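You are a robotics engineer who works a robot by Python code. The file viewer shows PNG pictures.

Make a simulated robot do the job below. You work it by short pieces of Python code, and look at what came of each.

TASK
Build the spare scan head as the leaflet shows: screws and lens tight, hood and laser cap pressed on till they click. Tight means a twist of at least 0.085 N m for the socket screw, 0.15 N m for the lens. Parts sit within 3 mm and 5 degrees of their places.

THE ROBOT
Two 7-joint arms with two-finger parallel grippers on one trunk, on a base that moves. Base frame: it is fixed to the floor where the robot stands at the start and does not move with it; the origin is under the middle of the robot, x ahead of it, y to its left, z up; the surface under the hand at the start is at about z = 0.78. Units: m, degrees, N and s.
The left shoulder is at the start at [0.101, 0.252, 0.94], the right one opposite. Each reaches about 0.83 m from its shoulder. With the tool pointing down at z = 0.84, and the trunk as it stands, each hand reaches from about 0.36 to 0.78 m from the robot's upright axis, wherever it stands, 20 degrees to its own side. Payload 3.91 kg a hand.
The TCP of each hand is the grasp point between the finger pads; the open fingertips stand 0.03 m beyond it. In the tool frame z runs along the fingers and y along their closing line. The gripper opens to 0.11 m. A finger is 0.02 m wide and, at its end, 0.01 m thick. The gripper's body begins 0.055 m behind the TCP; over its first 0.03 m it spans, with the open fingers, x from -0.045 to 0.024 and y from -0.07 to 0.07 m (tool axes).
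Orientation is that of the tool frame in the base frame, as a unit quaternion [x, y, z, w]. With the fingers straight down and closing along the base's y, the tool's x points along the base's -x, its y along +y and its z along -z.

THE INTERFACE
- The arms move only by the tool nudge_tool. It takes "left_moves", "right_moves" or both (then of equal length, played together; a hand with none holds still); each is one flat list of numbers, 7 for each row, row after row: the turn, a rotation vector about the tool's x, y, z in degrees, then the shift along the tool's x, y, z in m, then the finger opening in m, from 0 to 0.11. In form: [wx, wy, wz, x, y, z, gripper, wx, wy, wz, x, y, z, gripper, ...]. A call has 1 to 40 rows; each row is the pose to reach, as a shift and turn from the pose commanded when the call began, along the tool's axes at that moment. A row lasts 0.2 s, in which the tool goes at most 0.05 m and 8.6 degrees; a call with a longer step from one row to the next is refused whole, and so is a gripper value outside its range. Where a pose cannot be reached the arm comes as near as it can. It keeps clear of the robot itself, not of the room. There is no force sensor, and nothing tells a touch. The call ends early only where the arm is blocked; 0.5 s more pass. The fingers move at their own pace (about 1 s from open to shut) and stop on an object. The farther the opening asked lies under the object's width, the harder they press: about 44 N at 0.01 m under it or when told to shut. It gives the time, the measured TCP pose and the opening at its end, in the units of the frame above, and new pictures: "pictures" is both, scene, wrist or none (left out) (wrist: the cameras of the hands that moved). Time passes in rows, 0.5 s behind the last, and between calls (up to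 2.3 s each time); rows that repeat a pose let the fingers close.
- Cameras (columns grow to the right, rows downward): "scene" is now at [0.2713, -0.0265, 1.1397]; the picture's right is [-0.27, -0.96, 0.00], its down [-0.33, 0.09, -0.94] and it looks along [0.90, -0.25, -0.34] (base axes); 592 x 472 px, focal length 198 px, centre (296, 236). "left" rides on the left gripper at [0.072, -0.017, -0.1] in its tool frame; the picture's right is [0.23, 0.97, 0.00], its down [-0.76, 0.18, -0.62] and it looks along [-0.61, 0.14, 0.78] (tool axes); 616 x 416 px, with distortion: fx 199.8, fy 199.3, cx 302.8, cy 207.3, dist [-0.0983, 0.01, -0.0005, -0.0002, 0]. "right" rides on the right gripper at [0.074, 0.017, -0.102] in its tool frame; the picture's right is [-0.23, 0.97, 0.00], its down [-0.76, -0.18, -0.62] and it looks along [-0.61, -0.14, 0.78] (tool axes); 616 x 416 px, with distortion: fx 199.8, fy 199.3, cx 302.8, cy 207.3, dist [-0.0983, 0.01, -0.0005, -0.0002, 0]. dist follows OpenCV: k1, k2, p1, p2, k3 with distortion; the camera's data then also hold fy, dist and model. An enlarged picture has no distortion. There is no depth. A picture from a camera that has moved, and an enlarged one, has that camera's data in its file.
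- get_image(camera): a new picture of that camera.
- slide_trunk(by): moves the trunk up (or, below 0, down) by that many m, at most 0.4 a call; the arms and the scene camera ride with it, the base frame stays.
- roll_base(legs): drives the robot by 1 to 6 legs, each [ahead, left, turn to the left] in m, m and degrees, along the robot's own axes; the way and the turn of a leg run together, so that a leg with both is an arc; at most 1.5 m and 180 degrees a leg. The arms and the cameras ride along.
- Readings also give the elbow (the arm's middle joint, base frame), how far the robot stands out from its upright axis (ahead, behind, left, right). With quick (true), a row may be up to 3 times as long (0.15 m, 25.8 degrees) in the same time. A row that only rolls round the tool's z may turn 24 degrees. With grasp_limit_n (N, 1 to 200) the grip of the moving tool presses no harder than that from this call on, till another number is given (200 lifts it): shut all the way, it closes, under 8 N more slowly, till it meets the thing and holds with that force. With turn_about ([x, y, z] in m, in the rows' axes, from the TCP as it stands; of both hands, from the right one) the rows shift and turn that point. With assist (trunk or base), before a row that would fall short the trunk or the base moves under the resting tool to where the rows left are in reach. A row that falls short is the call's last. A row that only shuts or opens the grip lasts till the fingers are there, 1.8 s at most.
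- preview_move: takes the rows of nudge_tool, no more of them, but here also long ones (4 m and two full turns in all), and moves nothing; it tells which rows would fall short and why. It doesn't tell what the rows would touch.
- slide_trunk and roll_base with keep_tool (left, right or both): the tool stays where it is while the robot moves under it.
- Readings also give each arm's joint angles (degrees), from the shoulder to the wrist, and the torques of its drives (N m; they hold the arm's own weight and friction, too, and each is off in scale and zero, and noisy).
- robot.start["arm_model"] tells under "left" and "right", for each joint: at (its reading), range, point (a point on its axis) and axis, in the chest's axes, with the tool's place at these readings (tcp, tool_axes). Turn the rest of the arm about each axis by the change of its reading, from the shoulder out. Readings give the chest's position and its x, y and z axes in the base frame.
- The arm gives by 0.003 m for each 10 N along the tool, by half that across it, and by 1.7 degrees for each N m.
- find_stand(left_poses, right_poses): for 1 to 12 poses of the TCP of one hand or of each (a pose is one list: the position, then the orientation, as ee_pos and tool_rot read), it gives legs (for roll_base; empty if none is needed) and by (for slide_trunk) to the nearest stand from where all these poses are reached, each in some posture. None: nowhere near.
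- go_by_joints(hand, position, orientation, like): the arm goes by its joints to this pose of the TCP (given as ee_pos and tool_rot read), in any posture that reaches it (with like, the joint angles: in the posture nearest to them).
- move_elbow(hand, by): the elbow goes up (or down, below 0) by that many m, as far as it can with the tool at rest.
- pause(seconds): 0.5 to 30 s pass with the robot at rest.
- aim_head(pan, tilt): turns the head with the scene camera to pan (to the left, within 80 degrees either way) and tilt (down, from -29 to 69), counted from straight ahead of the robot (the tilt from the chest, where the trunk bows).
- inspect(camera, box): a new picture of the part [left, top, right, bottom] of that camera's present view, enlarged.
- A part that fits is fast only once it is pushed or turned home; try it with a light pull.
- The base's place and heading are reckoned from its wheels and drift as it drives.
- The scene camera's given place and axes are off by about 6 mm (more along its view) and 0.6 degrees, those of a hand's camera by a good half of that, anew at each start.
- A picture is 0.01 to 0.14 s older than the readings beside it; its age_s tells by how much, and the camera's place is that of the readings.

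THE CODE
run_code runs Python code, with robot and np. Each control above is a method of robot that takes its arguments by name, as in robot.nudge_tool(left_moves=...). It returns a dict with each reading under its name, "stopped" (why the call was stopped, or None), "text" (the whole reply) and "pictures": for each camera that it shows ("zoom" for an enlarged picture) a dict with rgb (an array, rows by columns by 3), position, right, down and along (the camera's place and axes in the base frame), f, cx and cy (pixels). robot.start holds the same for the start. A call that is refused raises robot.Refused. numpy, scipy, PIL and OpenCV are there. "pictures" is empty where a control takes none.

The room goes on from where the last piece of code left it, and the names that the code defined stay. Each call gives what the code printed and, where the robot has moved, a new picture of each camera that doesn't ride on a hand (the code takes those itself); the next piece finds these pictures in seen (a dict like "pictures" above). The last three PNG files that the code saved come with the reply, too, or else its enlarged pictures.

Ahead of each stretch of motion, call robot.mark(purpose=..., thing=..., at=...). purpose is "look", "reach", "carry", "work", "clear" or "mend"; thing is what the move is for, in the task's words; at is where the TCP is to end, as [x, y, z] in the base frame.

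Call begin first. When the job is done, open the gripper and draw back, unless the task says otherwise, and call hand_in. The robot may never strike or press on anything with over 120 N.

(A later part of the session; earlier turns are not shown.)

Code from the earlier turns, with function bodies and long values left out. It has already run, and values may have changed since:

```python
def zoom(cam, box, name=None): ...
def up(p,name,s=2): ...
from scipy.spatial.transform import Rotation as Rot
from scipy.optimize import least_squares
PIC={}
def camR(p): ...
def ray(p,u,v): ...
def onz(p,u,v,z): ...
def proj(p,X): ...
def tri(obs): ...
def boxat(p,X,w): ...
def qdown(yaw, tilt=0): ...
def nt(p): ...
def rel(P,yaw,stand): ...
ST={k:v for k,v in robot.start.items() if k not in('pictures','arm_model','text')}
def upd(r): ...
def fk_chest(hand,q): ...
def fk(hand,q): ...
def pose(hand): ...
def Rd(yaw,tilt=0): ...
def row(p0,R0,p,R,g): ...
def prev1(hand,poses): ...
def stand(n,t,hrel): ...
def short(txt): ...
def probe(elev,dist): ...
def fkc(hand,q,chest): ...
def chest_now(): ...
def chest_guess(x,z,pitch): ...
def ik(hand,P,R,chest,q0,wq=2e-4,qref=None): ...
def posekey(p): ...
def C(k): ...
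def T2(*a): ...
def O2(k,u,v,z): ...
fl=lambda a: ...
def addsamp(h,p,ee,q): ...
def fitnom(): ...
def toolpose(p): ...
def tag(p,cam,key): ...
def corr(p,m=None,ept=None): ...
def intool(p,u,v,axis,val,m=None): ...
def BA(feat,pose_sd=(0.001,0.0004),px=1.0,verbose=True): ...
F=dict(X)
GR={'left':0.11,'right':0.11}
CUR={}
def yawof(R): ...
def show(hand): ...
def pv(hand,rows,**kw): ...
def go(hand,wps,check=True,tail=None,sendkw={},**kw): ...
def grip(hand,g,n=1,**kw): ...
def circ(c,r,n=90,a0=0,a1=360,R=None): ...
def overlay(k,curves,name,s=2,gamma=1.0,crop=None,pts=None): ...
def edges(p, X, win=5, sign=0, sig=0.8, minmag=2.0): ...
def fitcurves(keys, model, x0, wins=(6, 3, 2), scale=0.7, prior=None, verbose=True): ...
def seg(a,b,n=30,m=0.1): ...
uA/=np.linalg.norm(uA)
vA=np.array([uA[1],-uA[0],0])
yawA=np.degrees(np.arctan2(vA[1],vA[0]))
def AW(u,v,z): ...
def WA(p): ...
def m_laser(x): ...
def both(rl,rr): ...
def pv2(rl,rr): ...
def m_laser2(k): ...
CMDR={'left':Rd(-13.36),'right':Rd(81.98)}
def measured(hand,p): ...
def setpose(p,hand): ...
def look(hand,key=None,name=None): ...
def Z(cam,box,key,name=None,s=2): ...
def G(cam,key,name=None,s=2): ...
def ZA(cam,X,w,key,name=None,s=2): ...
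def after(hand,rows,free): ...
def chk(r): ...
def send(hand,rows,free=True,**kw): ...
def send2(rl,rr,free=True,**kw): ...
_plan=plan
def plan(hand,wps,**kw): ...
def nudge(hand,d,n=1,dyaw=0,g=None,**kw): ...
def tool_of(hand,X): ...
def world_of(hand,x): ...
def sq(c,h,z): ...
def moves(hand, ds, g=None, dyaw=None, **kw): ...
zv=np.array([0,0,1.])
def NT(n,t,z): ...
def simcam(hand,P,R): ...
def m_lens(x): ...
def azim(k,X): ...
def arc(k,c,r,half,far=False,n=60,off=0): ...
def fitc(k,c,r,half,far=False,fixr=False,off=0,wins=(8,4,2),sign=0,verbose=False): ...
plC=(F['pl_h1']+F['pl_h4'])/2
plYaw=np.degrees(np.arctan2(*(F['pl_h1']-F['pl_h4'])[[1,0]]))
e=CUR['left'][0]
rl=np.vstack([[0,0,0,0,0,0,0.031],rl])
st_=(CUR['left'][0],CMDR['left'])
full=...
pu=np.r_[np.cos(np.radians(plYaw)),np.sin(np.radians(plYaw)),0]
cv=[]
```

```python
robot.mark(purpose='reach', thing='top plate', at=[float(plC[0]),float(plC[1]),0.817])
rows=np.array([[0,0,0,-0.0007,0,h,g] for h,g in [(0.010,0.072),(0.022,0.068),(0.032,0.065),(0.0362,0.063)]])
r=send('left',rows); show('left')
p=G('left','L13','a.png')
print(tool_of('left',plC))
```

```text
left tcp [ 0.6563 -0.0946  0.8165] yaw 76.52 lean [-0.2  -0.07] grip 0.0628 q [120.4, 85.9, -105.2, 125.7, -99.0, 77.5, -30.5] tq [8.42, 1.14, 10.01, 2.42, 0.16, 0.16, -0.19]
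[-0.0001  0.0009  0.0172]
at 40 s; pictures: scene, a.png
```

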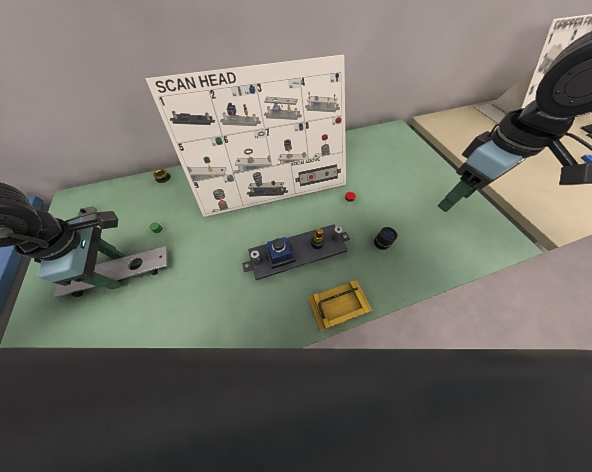

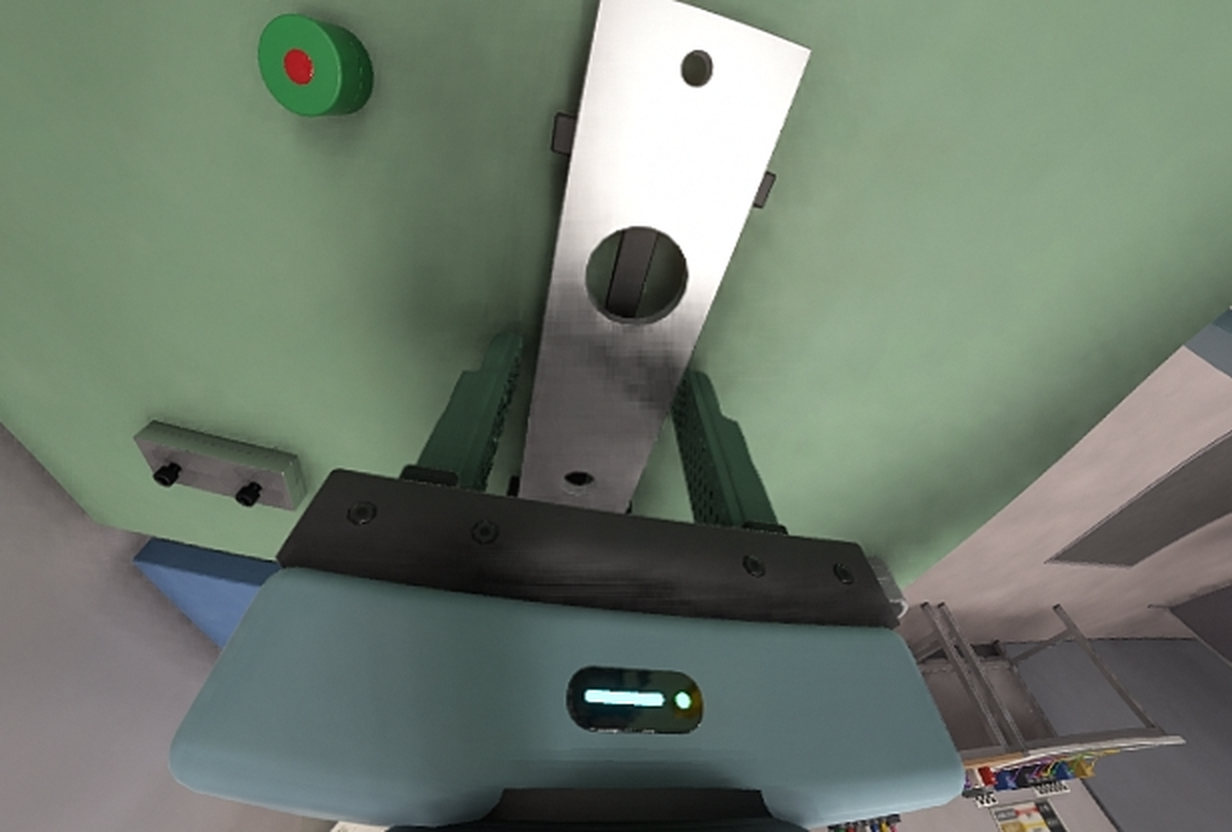

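```python
r=grip('left',0.0,grasp_limit_n=35)
e=CUR['left'][0]
rl=plan('left',[(e+[0,0,0.045],plYaw,None,0.02),(e+[0,0,0.085]-0.04*uA,plYaw-15,None,0.03),(AW(0.01,0,0.902),yawA-90,None,0.035),(AW(0,0,0.878),None,None,0.012)],rad=0.02,w=7.5)
print(len(rl),pv('left',rl))
pl=CUR['left'][0]+CMDR['left'].apply(rl[:,3:6]); print(np.c_[[WA(p) for p in pl],rl[:,2]].round(3))
if 0.047<ST['left_grip_width']<0.053 and 'every row' in pv('left',rl):
    robot.mark(purpose='carry', thing='top plate', at=fl(AW(0,0,0.853)))
    r=send('left',rl); show('left')
    G('left','L14','a.png'); ZA('right',AW(0,0,0.84),170,'r14','b.png'); ZA('scene',AW(0,0,0.84),125,'s14','c.png')
```

```text
left tcp [ 0.6561 -0.0947  0.8165] yaw 76.51 lean [-0.21 -0.07] grip 0.0516 q [120.4, 85.9, -105.2, 125.8, -99.0, 77.5, -30.5] tq [8.71, 1.67, 9.69, 2.19, 0.2, 0.16, -0.21]
29 every row is in reach
[[  0.411   0.082   0.827  -0.005]
 [  0.411   0.082   0.847   0.106]
 [  0.402   0.082   0.87    3.407]
 [  0.383   0.082   0.89   10.707]
 [  0.365   0.08    0.9    18.119]
 [  0.348   0.076   0.901  25.531]
 [  0.332   0.073   0.902  32.942]
 [  0.316   0.069   0.902  40.354]
 [  0.3     0.065   0.902  47.766]
 [  0.283   0.062   0.902  55.177]
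 [  0.267   0.058   0.902  62.589]
 [  0.251   0.054   0.902  70.001]
 [  0.235   0.051   0.902  77.412]
 [  0.218   0.047   0.902  84.824]
 [  0.202   0.043   0.902  92.236]
 [  0.186   0.04    0.902  99.647]
 [  0.17    0.036   0.902 107.059]
 [  0.153   0.032   0.902 114.471]
 [  0.137   0.029   0.902 121.882]
 [  0.121   0.025   0.902 129.294]
 [  0.105   0.021   0.902 136.706]
 [  0.088   0.018   0.902 144.117]
 [  0.072   0.014   0.902 151.529]
 [  0.056   0.01    0.902 158.941]
 [  0.04    0.007   0.902 166.353]
 [  0.023   0.003   0.902 173.764]
 [  0.007   0.      0.894 179.757]
 [  0.002   0.      0.883 179.93 ]
 [ -0.     -0.      0.878 179.93 ]]
left tcp [ 0.4816 -0.4745  0.8795] yaw -103.35 lean [ 0.18 -0.1 ] grip 0.0516 q [123.3, 13.4, -94.9, 105.5, -89.1, 85.2, -159.3] tq [18.32, 1.97, 11.52, 1.41, 0.13, 0.12, -0.14]
at 47 s; pictures: scene, a.png, b.png, c.png
```

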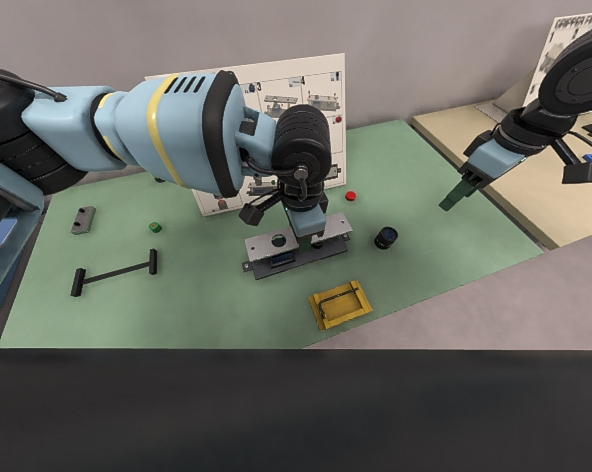

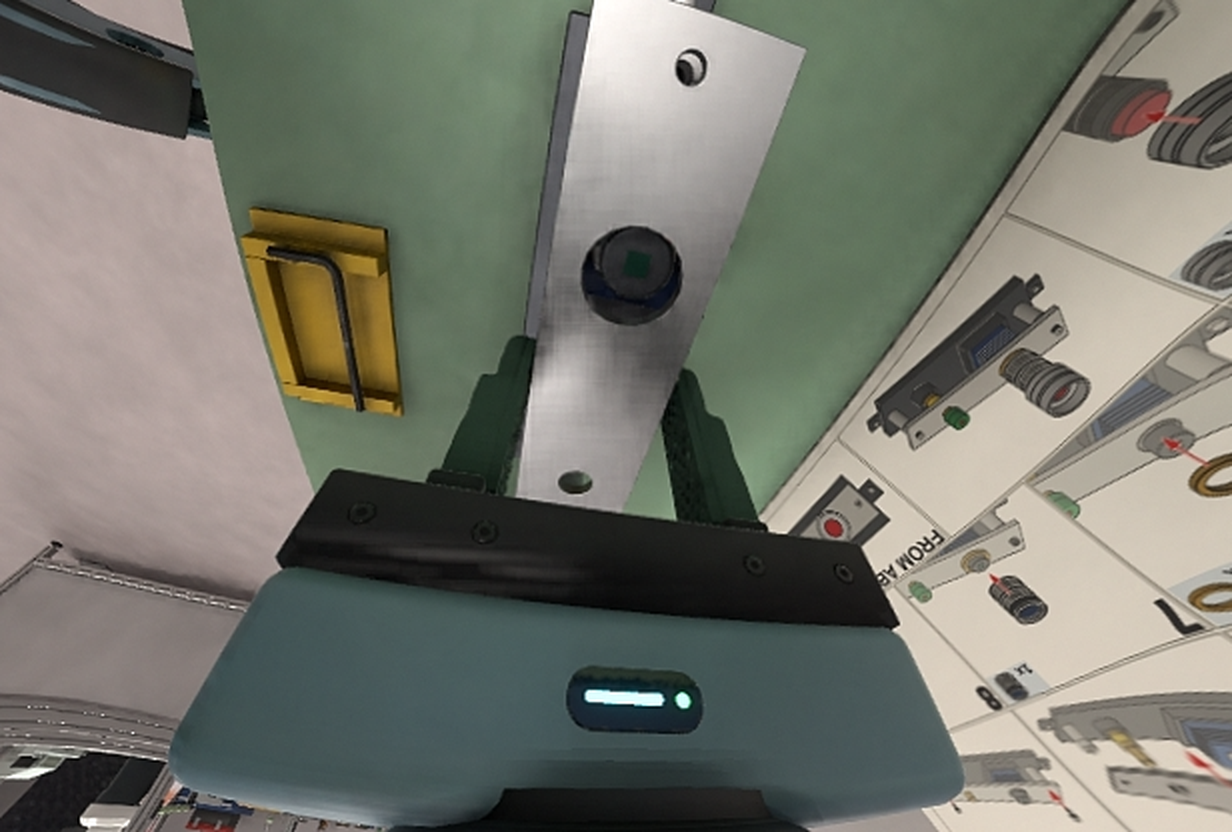

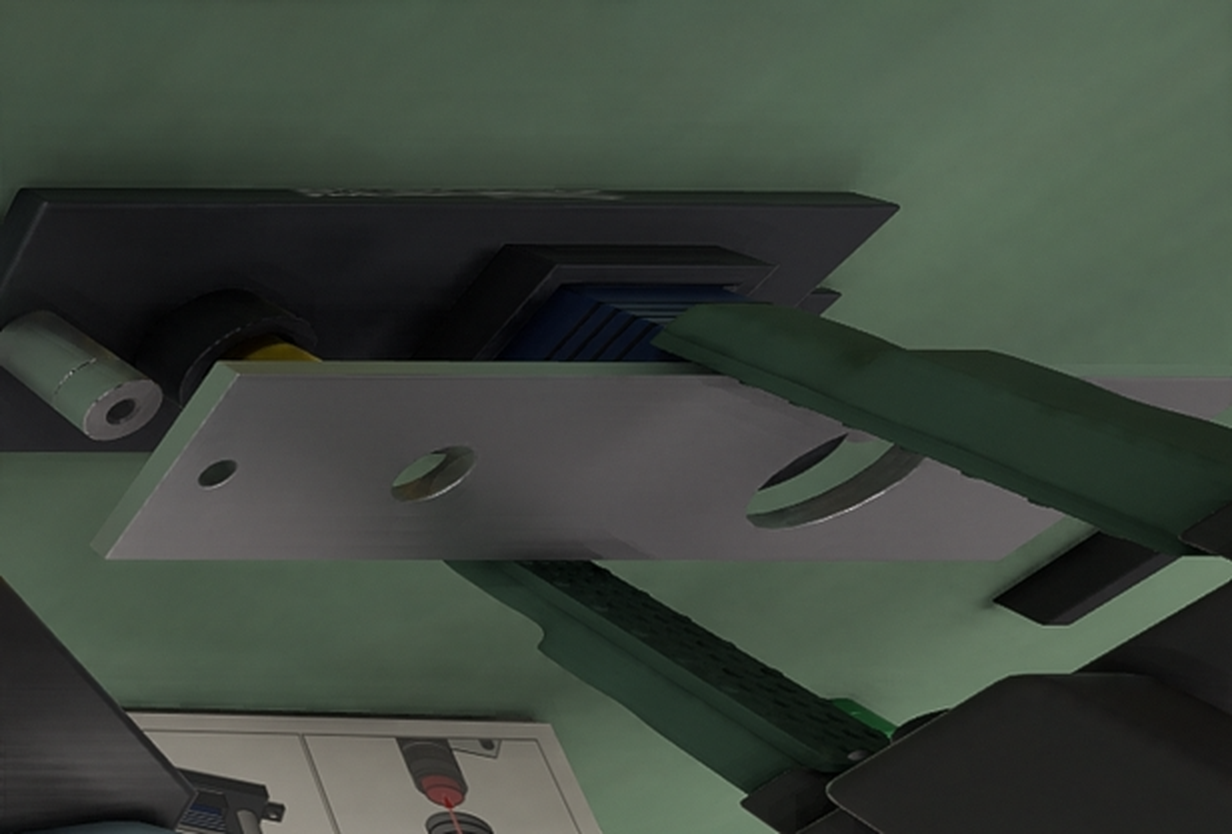

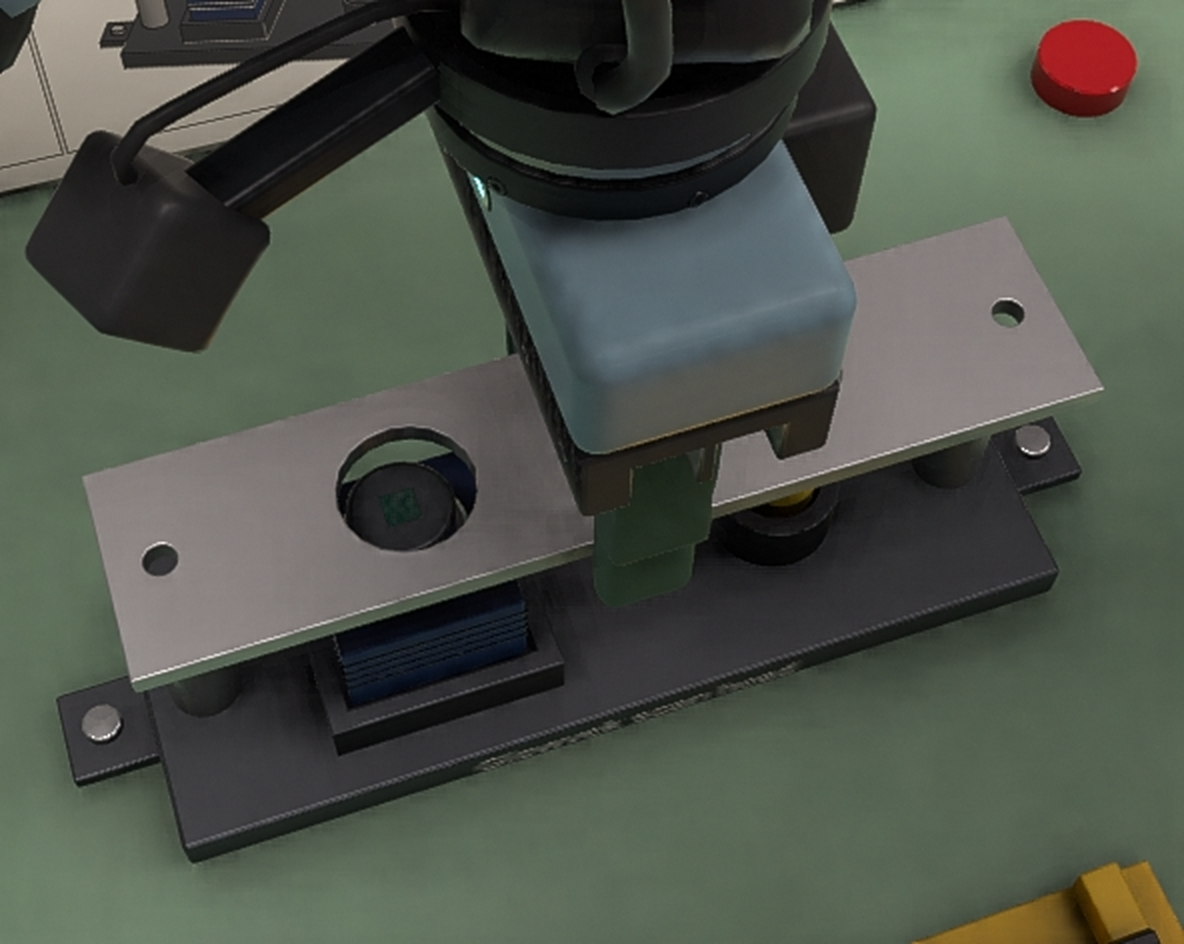

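```python
ZP=0.8312
def cray(k,c,r,half=179,**kw):
    X,rr_,cv=fitc(k,c,r,half,**kw); u,v=proj(C(k),X)[0]; return (u*2,v*2),X,rr_,cv
def register(k,pairs,verbose=True):
    # pairs: ((u,v) in 2x pixels, world point); shifts the camera (prior 1 mm) and turns it a little (prior 0.08 degrees)
    p=PIC[k]; base=dict(p)
    def mk(x):
        q=dict(base); q['position']=np.array(base['position'])+x[:3]
        q['right'],q['down'],q['along']=camR(base)@Rot.from_rotvec(x[3:]).as_matrix().T; return q
    def f(x):
        q=corr(mk(x)); res=[]
        for uv,X in pairs:
            o,d=ray(q,uv[0]/2,uv[1]/2); res+=list(np.cross(d,np.array(X)-o)/0.0001)
        return np.r_[res,x[:3]/0.0008,x[3:]/0.001]
    s=least_squares(f,np.zeros(6),x_scale=1e-3); PIC[k]=mk(s.x)
    if verbose: print('reg',k,(s.x[:3]*1000).round(2),np.degrees(s.x[3:]).round(3),'res mm',np.abs(s.fun[:-6]).max().round(1)/10)
# static marks from the clear views
SM={}
for k in ['s12','r12']:
    prs=[(cray(k,AW(u,0,ZP),0.009,half=179 if (k=='s12' or u<0) else 100,far=(k=='r12' and u>0),wins=(6,3,2))[0],AW(u,0,ZP)) for u in(-0.1002,0.1002)]
    register(k,prs)
for n,o in dict(camtop=[('r12',835,481),('s12',386,461)],laser=[('r12',415,477),('s12',809,339)],nearR=[('r12',52,212),('s12',1096,530)],nearL=[('r12',961,216),('s12',154,829)]).items():
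    X_,res=T2(*o); SM[n]=X_; print(n,(WA(X_)*1000).round(2),res)
for n,uv in dict(boltL=(62,693),boltR=(1067,388)).items():
    SM[n]=cray('s12',O2('s12',*uv,0.7868),0.0045,wins=(4,3,2))[1]; print(n,WA(SM[n])*1000)
SM['mount']=cray('s12',SM['camtop']-[0,0,0.0005],0.0125,wins=(4,3,2))[1]; print(WA(SM['mount'])*1000,cray('s12',SM['camtop']-[0,0,0.0005],0.0125,wins=(4,3,2))[2])
def reg_scene(k,which=('boltL','boltR')):
    register(k,[(cray(k,SM[n],0.0045,wins=(6,3,2))[0],SM[n]) for n in which])
reg_scene('s14')
register('r14',[(cray('r14',AW(-0.1002,0,ZP),0.009,wins=(6,3,2))[0],AW(-0.1002,0,ZP)),((47,203),SM['nearR']),((900,206),SM['nearL'])])
Z('left',[270,0,390,170],'l14a'); Z('left',[245,200,345,260],'l14b')
print(WA(O2('s14',399,506,SM['camtop'][2]))*1000)
print('hR',WA(T2(('r14',217,473),('s14',1008,312))[0])*1000, T2(('r14',217,473),('s14',1008,312))[1])
print('cFR',WA(T2(('r14',104,558),('s14',1005,217))[0])*1000,'cNR',WA(T2(('r14',239,376),('s14',1104,388))[0])*1000)
up(PIC['l14a'],'a.png')
```

```text
reg s12 [-0.24 -0.01  0.37] [-0.014  0.005  0.009] res mm 0.02
reg r12 [-0.68 -0.24 -0.36] [ 0.021  0.011 -0.022] res mm 0.04
camtop [ 45.26  -0.41 851.34] [0.0001, 0.0001]
laser [-49.89  -0.36 850.44] [0.0001, 0.0001]
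nearR [-114.58  -39.32  790.51] [0.0001, 0.0001]
nearL [114.03 -39.54 790.62] [0.0002, 0.0002]
boltL [127.2389  -0.053  786.8   ]
boltR [-127.2919    0.1362  786.8   ]
[ 45.4105  -0.141  850.8395] 0.01191421166281005
reg s14 [-0.18 -0.09  0.35] [-0.027  0.006  0.033] res mm 0.03
reg r14 [-1.37 -0.87  0.06] [-0.004 -0.043 -0.056] res mm 0.3
[ 45.7464   0.0442 851.3395]
hR [-101.5938   -2.0279  862.4805] [0.0002, 0.0002]
cFR [-113.182    23.8212  861.9564] cNR [-113.1485  -27.7586  862.8183]
at 47 s; pictures: a.png
```

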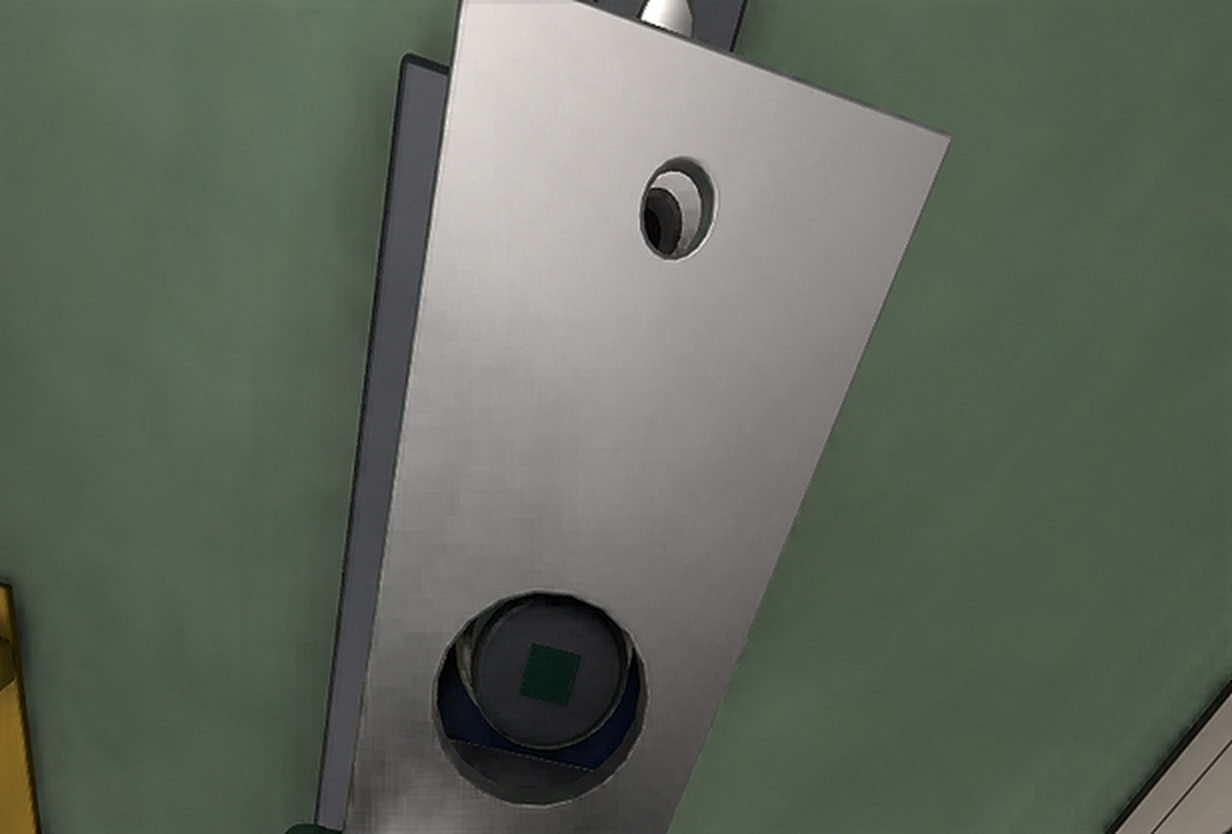

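```python
register('l14a',[((550,675),SM['camtop'])])
RA=Rot.from_matrix(np.c_[uA,-vA,zv])  # u, -v, z is right-handed
def platepts(x,P):
    # x: u,v,z of the top centre, yaw, pitch, roll ; P in plate axes (u,v,z)
    P=np.array(P,float)*[1,-1,1]; return AW(x[0],x[1],x[2])+(RA*Rot.from_euler('zyx',x[3:6])).apply(P)
def m_plate(spec):
    def m(x):
        out=[]
        for k,kind,*a in spec:
            if kind=='c': out.append((k,platepts(x,circ([a[0],0,0],a[1],50)),0))
            else: out.append((k,platepts(x,seg([*a[0],0],[*a[1],0],40,0.03)),0))
        return out
    return m
hw=0.0259; hl=0.1118
spec=[('s14','c',0.1002,0.0039),('s14','c',-0.1002,0.0039),('s14','c',0.0451,0.0158),('s14','l',(hl,hw),(0.02,hw)),('s14','l',(-hl,hw),(-0.08,hw)),
      ('r14','c',-0.1002,0.0039),('r14','c',-0.0501,0.0079),('r14','l',(-hl,hw),(0.05,hw)),('l14a','c',0.1002,0.0039),('l14a','c',0.0451,0.0158),('l14a','l',(hl,hw),(0.035,hw))]
x=fitcurves(['s14','r14','l14a'],m_plate(spec),[-0.0014,-0.0005,0.8625,0.012,0,0],wins=(12,6,3,2))
print(x[:3]*1000,np.degrees(x[3:]),[ (WA(p)*1000).round(2) for p in platepts(x,[[0.1002,0,0],[-0.1002,0,0]])])
for k,nm in (('s14','a.png'),('r14','b.png'),('l14a','c.png')): overlay(k,[c[1] for c in m_plate(spec)(x) if c[0]==k],nm)
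PX=x
```

```text
reg l14a [-2.07 -1.48  0.3 ] [-0.018  0.023 -0.007] res mm 0.03
fit [-0.0013 -0.0022  0.8625  0.0022 -0.0018  0.0099] n 510 median |r| 0.33 inliers 0.89
[ -1.3024  -2.2257 862.5133] [ 0.1271 -0.1028  0.5658] [array([ 98.9 ,  -2.45, 862.7 ]), array([-101.5 ,   -2.01,  862.33])]
at 47 s; pictures: a.png, b.png, c.png
```

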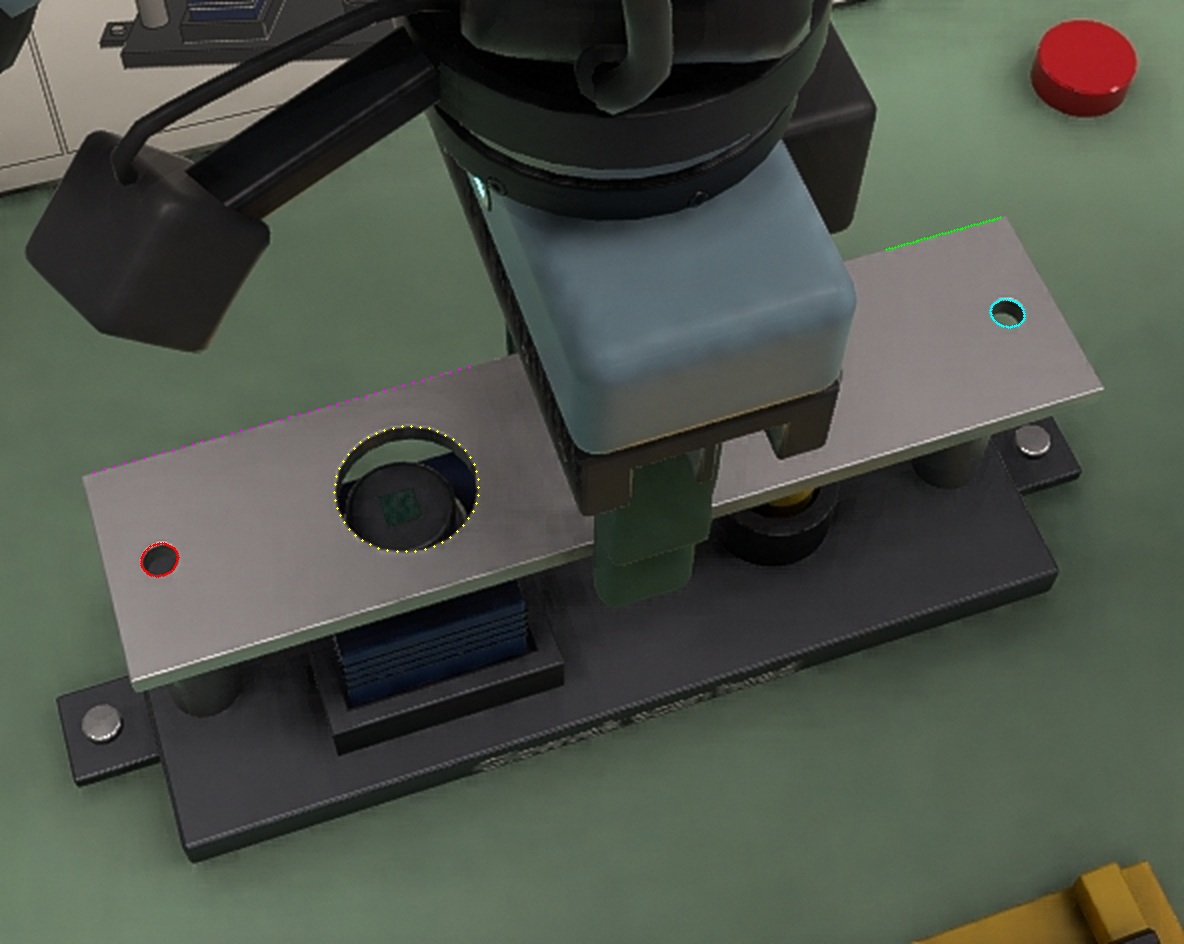

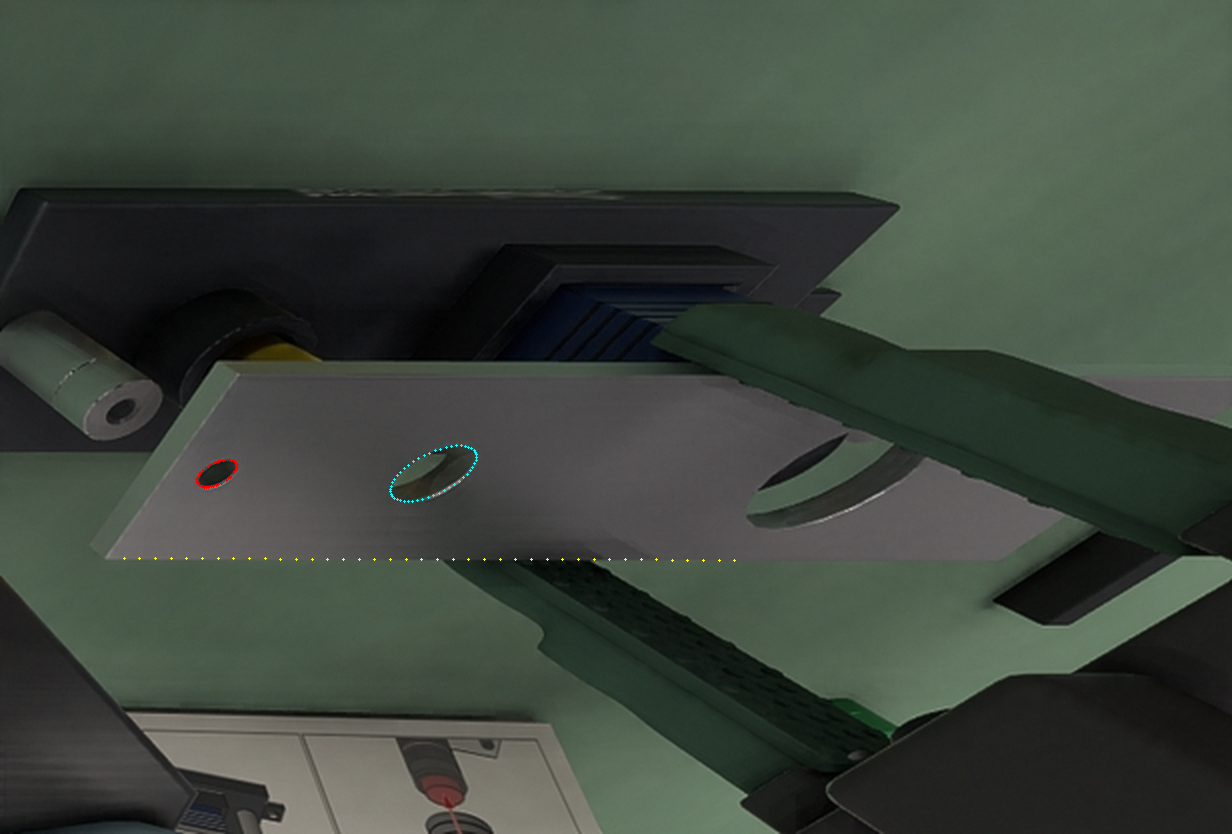

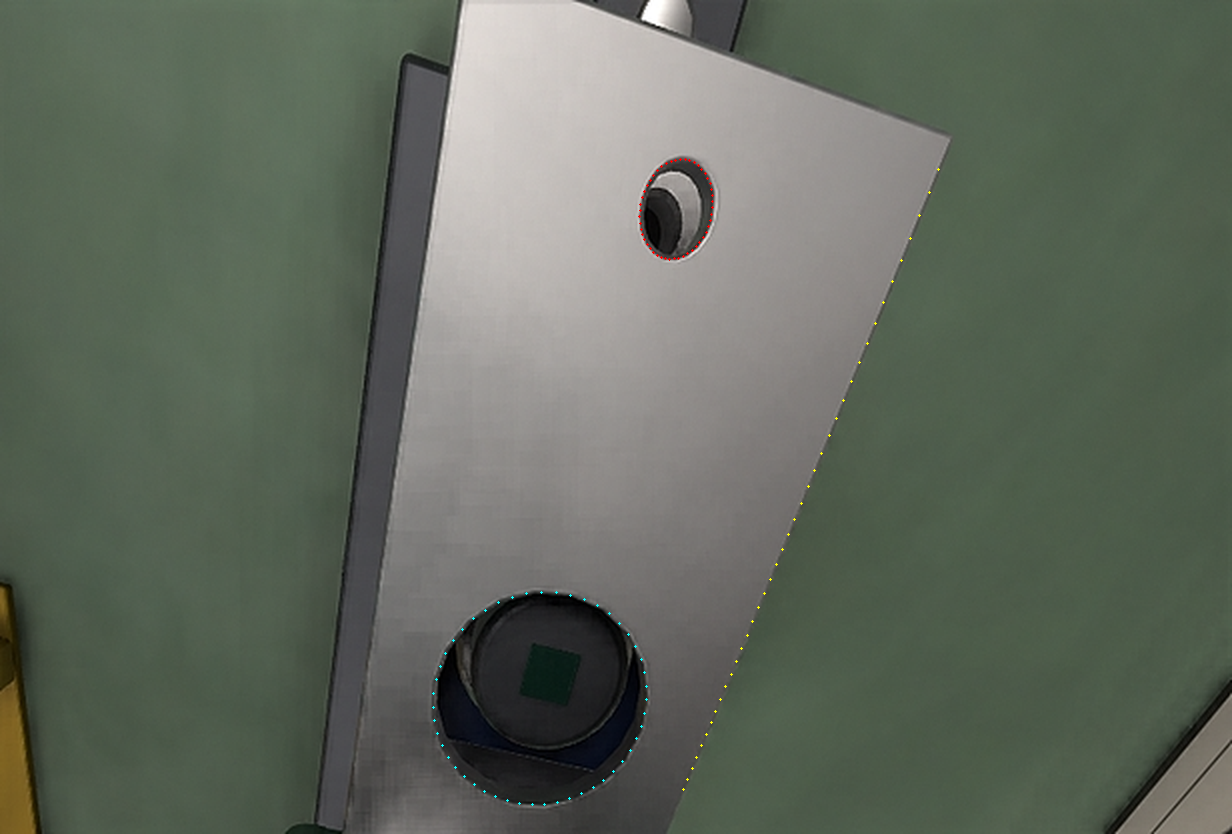

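```python
d=0.0013*uA+0.0021*vA
robot.mark(purpose='carry', thing='top plate', at=fl(AW(0,0,0.853)))
hs=(0.001,0.003,0.006,0.010,0.015,0.019,0.021)
rows=moves('left',[d-zv*h for h in hs],dyaw=[-0.127]*len(hs))
r=send('left',rows); show('left')
def measure_plate(tagk,x0):
    ZA('right',AW(0,0,0.84),170,'r'+tagk); ZA('scene',AW(0,0,0.84),125,'s'+tagk); Z('left',[270,0,390,170],'l'+tagk)
    reg_scene('s'+tagk)
ZA('right',AW(0,0,0.84),170,'r15','b.png'); ZA('scene',AW(0,0,0.84),125,'s15','c.png'); Z('left',[270,0,390,170],'l15','a.png')
```

```text
left tcp [ 0.4833 -0.4749  0.8565] yaw -103.71 lean [ 0.07 -0.07] grip 0.0516 q [121.3, 13.5, -96.5, 104.9, -91.4, 83.7, -160.1] tq [18.77, 1.61, 11.81, 1.01, 0.02, 0.34, -0.26]
at 49 s; pictures: scene, b.png, c.png, a.png
```

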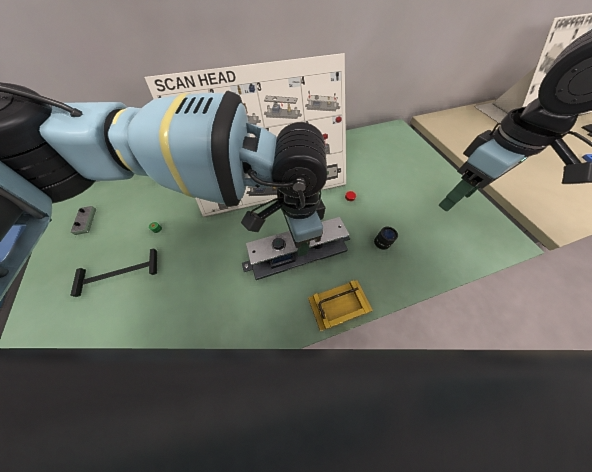

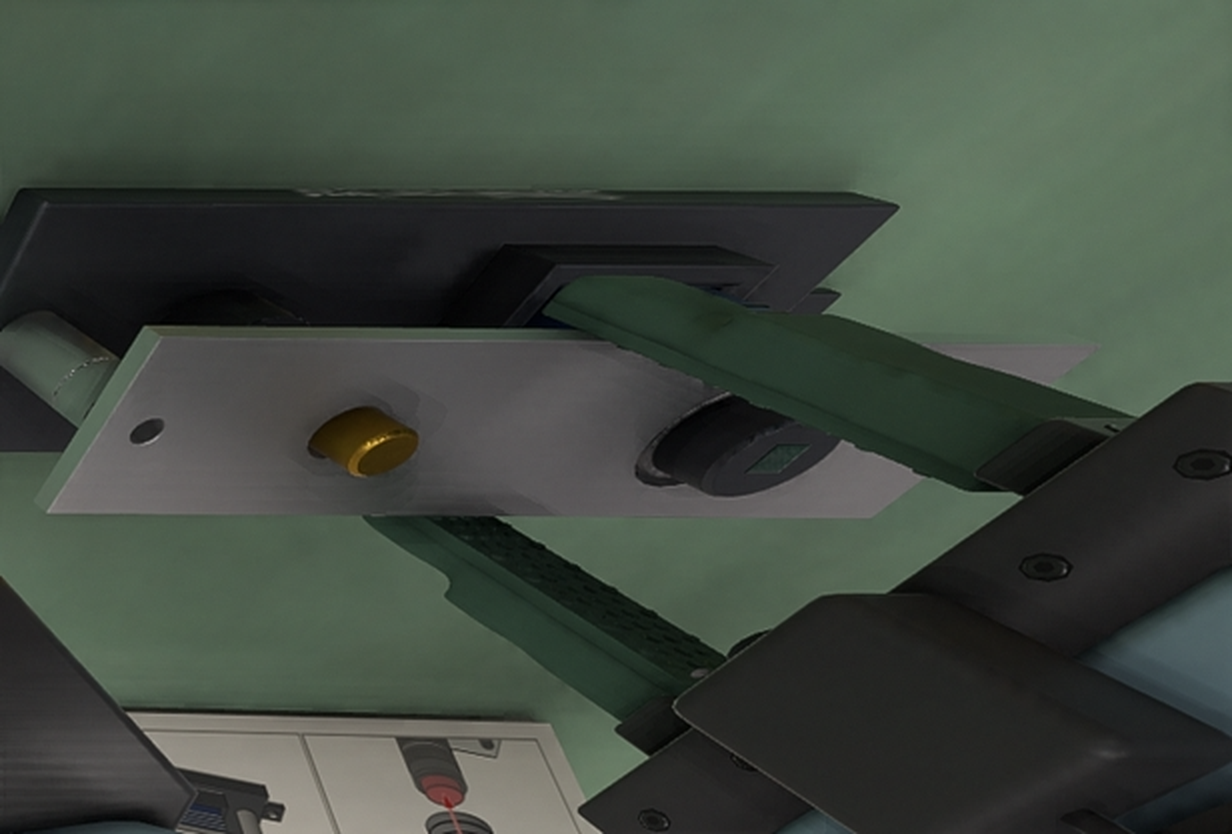

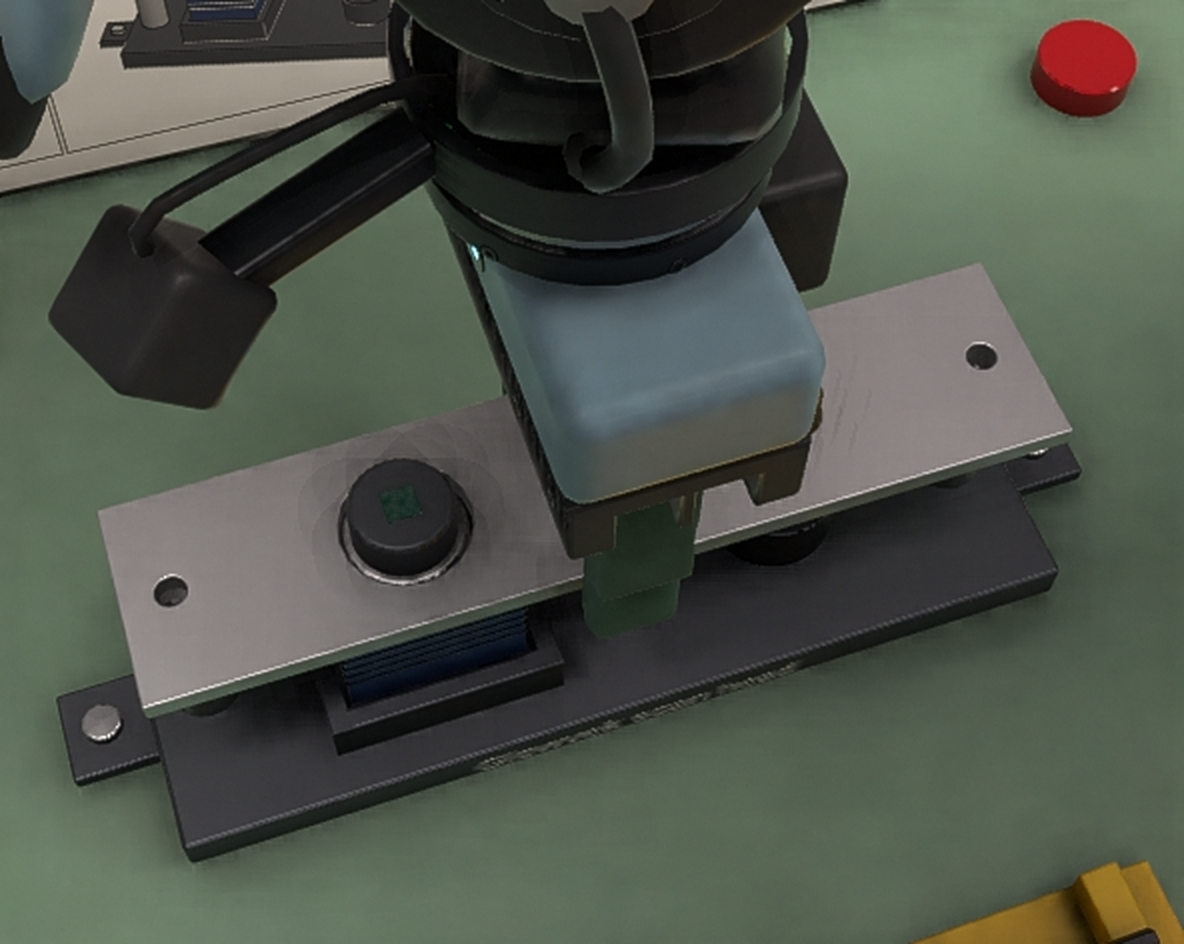

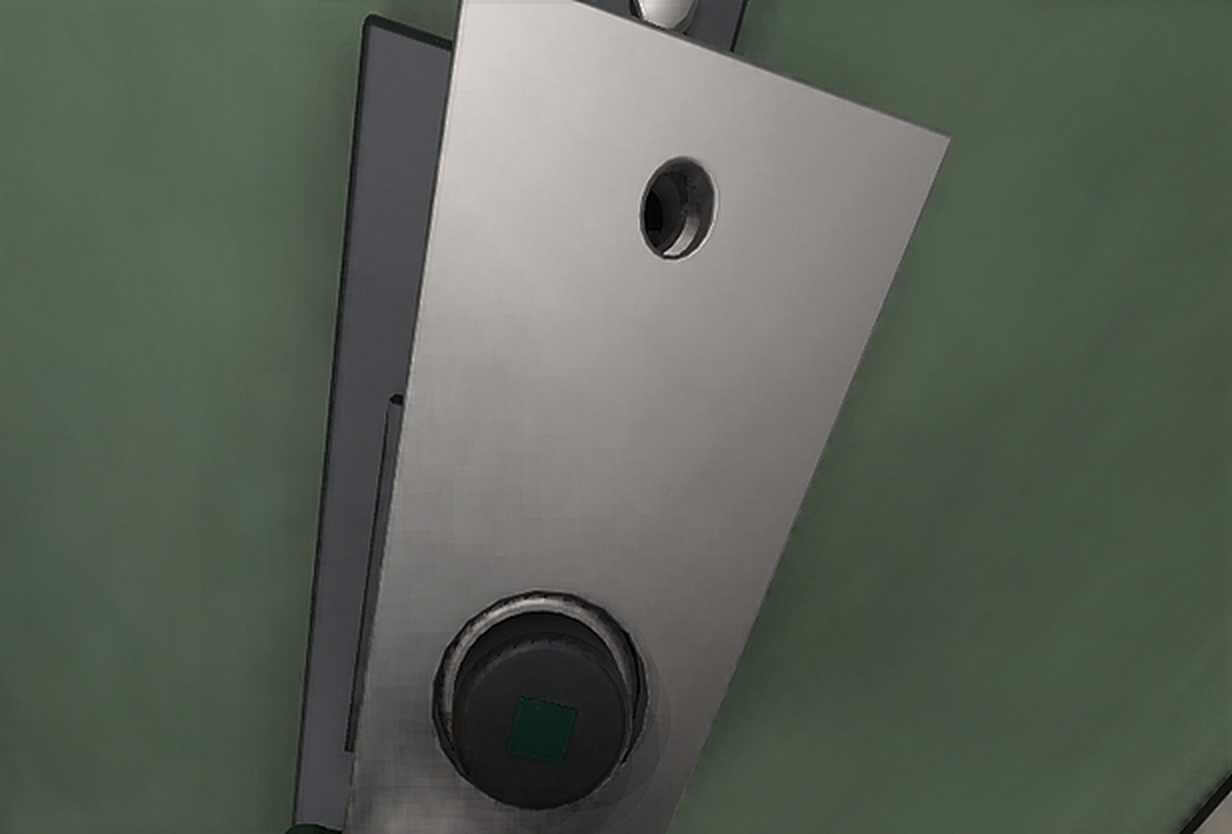

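```python
def copyreg(k,src):
    for f in ('position','right','down','along'): PIC[k][f]=PIC[src][f]
reg_scene('s15',('boltL',)); print(PIC['s15']['position'],PIC['s14']['position']); copyreg('s15','s14'); copyreg('r15','r14')
print('cam',WA(T2(('r15',777,459),('s15',400,503))[0])*1000)
def spec2(t): return [('s'+t,'c',0.1002,0.0039),('s'+t,'c',-0.1002,0.0039),('s'+t,'l',(hl,hw),(0.07,hw)),('s'+t,'l',(-hl,hw),(-0.08,hw)),('s'+t,'l',(hl,hw),(hl,-hw)),('s'+t,'l',(-hl,hw),(-hl,-hw)),
      ('r'+t,'c',-0.1002,0.0039),('r'+t,'l',(-hl,hw),(0.05,hw)),('r'+t,'l',(-hl,hw),(-hl,-hw))]
x=fitcurves(['s15','r15'],m_plate(spec2('15')),[0,0,0.8405,0,0,0],wins=(8,4,2),prior=lambda y:[(y[4]+0.001)/0.001,(y[5]-0.008)/0.002])
print(x[:3]*1000,np.degrees(x[3:]),[ (WA(p)*1000).round(2) for p in platepts(x,[[0.1002,0,0],[-0.1002,0,0]])])
print('hR',WA(T2(('r15',147,431),('s15',981.5,356))[0])*1000,'thick',WA(O2('r15',146,325,0.8355))*1000,WA(O2('r15',161,336,0.8405))*1000)
for k,nm in (('s15','a.png'),('r15','b.png')): overlay(k,[c[1] for c in m_plate(spec2('15'))(x) if c[0]==k],nm)
```

```text
reg s15 [-0.08 -0.08 -0.04] [-0.003  0.004 -0.002] res mm 0.0
[ 0.2957 -0.3511  1.2306] [ 0.2957 -0.3511  1.2308]
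cam [ 45.3209   0.7093 851.3559]
fit [-0.0005  0.0008  0.8406 -0.0026 -0.0013  0.0084] n 392 median |r| 0.26 inliers 0.93
[ -0.5067   0.7625 840.6285] [-0.1501 -0.0731  0.4833] [array([ 99.69,   1.03, 840.75]), array([-100.71,    0.5 ,  840.5 ])]
hR [-100.6587    0.4342  840.631 ] thick [-112.499   -26.1203  835.5   ] [-112.3893  -25.7871  840.5   ]
at 49 s; pictures: a.png, b.png
```

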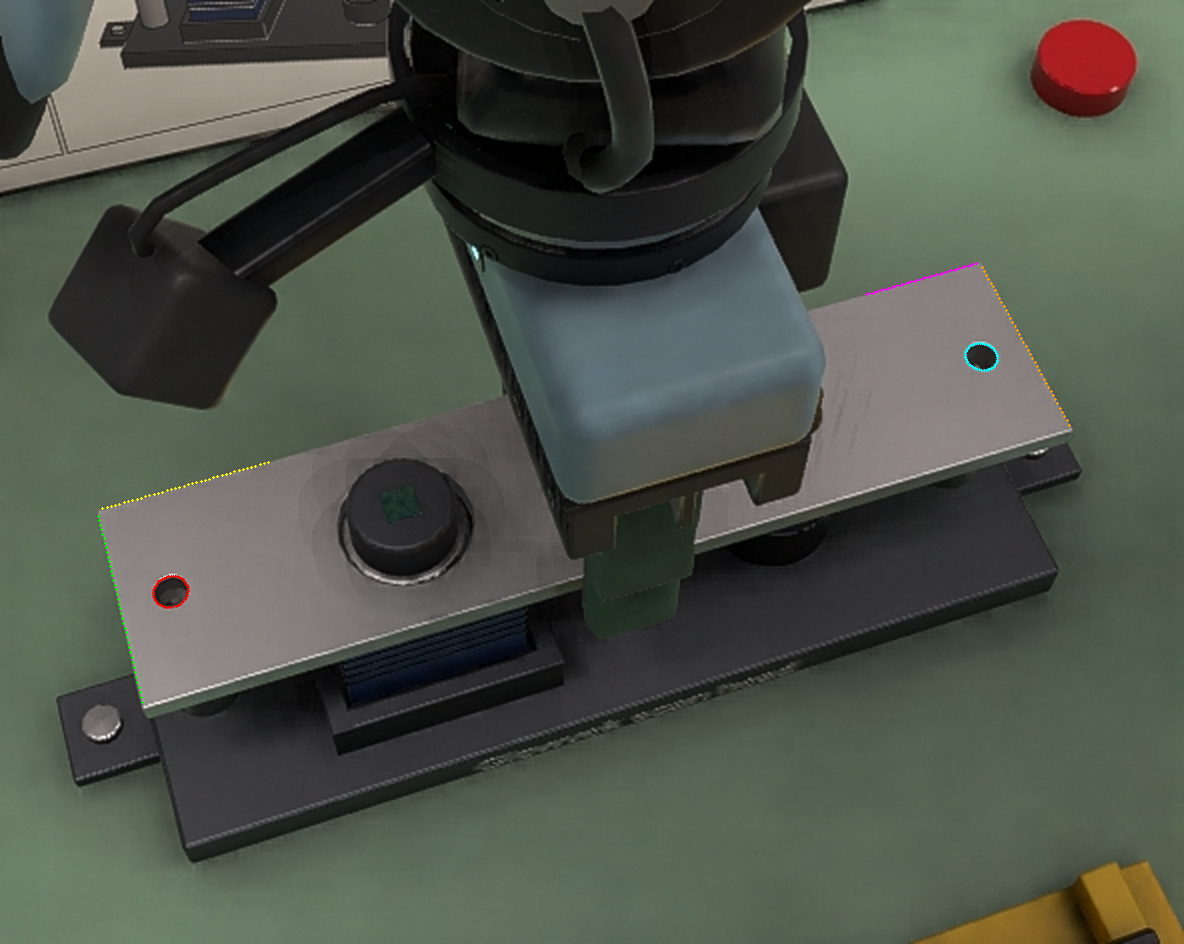

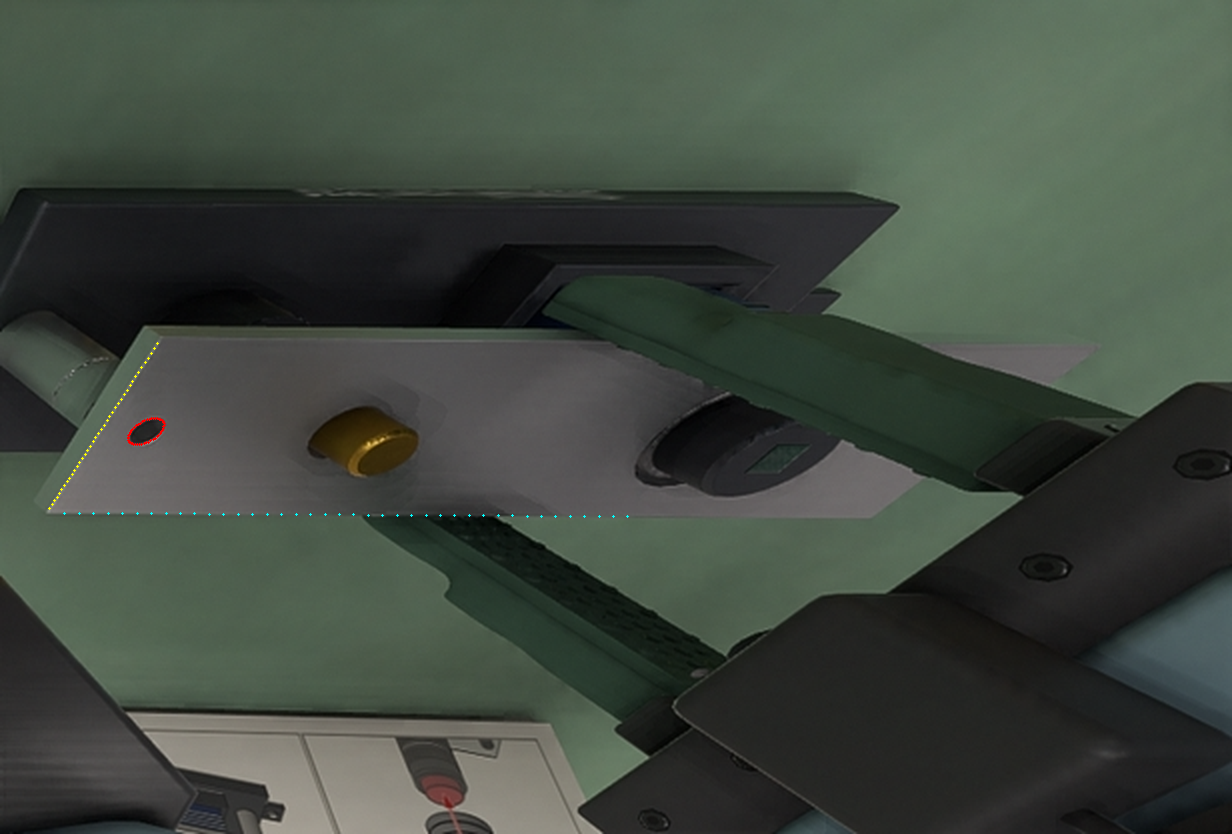

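```python
d=0.0005*uA-0.0007*vA
hs=(0.001,0.0025,0.004,0.0045)
rows=moves('left',[d-zv*h for h in hs],dyaw=[0.1]*len(hs))
r=send('left',rows); show('left')
def plate_now(t,x0=[0,0,0.8365,0,0,0],roll=0.0):
    ZA('right',AW(0,0,0.84),170,'r'+t); ZA('scene',AW(0,0,0.84),125,'s'+t); copyreg('r'+t,'r14'); copyreg('s'+t,'s14')
    print('boltL seen at',(WA(cray('s'+t,SM['boltL'],0.0045,wins=(6,3,2))[1])*1000).round(2),'was',(WA(SM['boltL'])*1000).round(2))
    x=fitcurves(['s'+t,'r'+t],m_plate(spec2(t)),x0,wins=(8,4,2),prior=lambda y:[(y[4])/0.001,(y[5]-roll)/0.003])
    print((x[:3]*1000).round(2),np.degrees(x[3:]).round(2),[ (WA(p)*1000).round(2) for p in platepts(x,[[0.1002,0,0],[-0.1002,0,0]])]); return x
x=plate_now('16',roll=0.004); Z('left',[310,10,380,60],'l16','a.png'); up(PIC['r16'],'b.png')
```

```text
left tcp [ 0.4828 -0.474   0.8549] yaw -103.77 lean [ 0.1  -0.05] grip 0.0516 q [121.0, 13.5, -96.8, 105.1, -91.8, 83.6, -159.9] tq [17.44, 0.87, 10.99, 0.98, 0.32, 0.21, -0.19]
boltL seen at [127.18  -0.03 786.8 ] was [127.24  -0.05 786.8 ]
fit [-0.0001 -0.0008  0.8382 -0.0001 -0.01    0.0043] n 392 median |r| 0.28 inliers 0.93
[ -0.12  -0.77 838.2 ] [-0.   -0.58  0.25] [array([100.07,  -0.76, 839.21]), array([-100.32,   -0.78,  837.19])]
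at 50 s; pictures: scene, a.png, b.png
```

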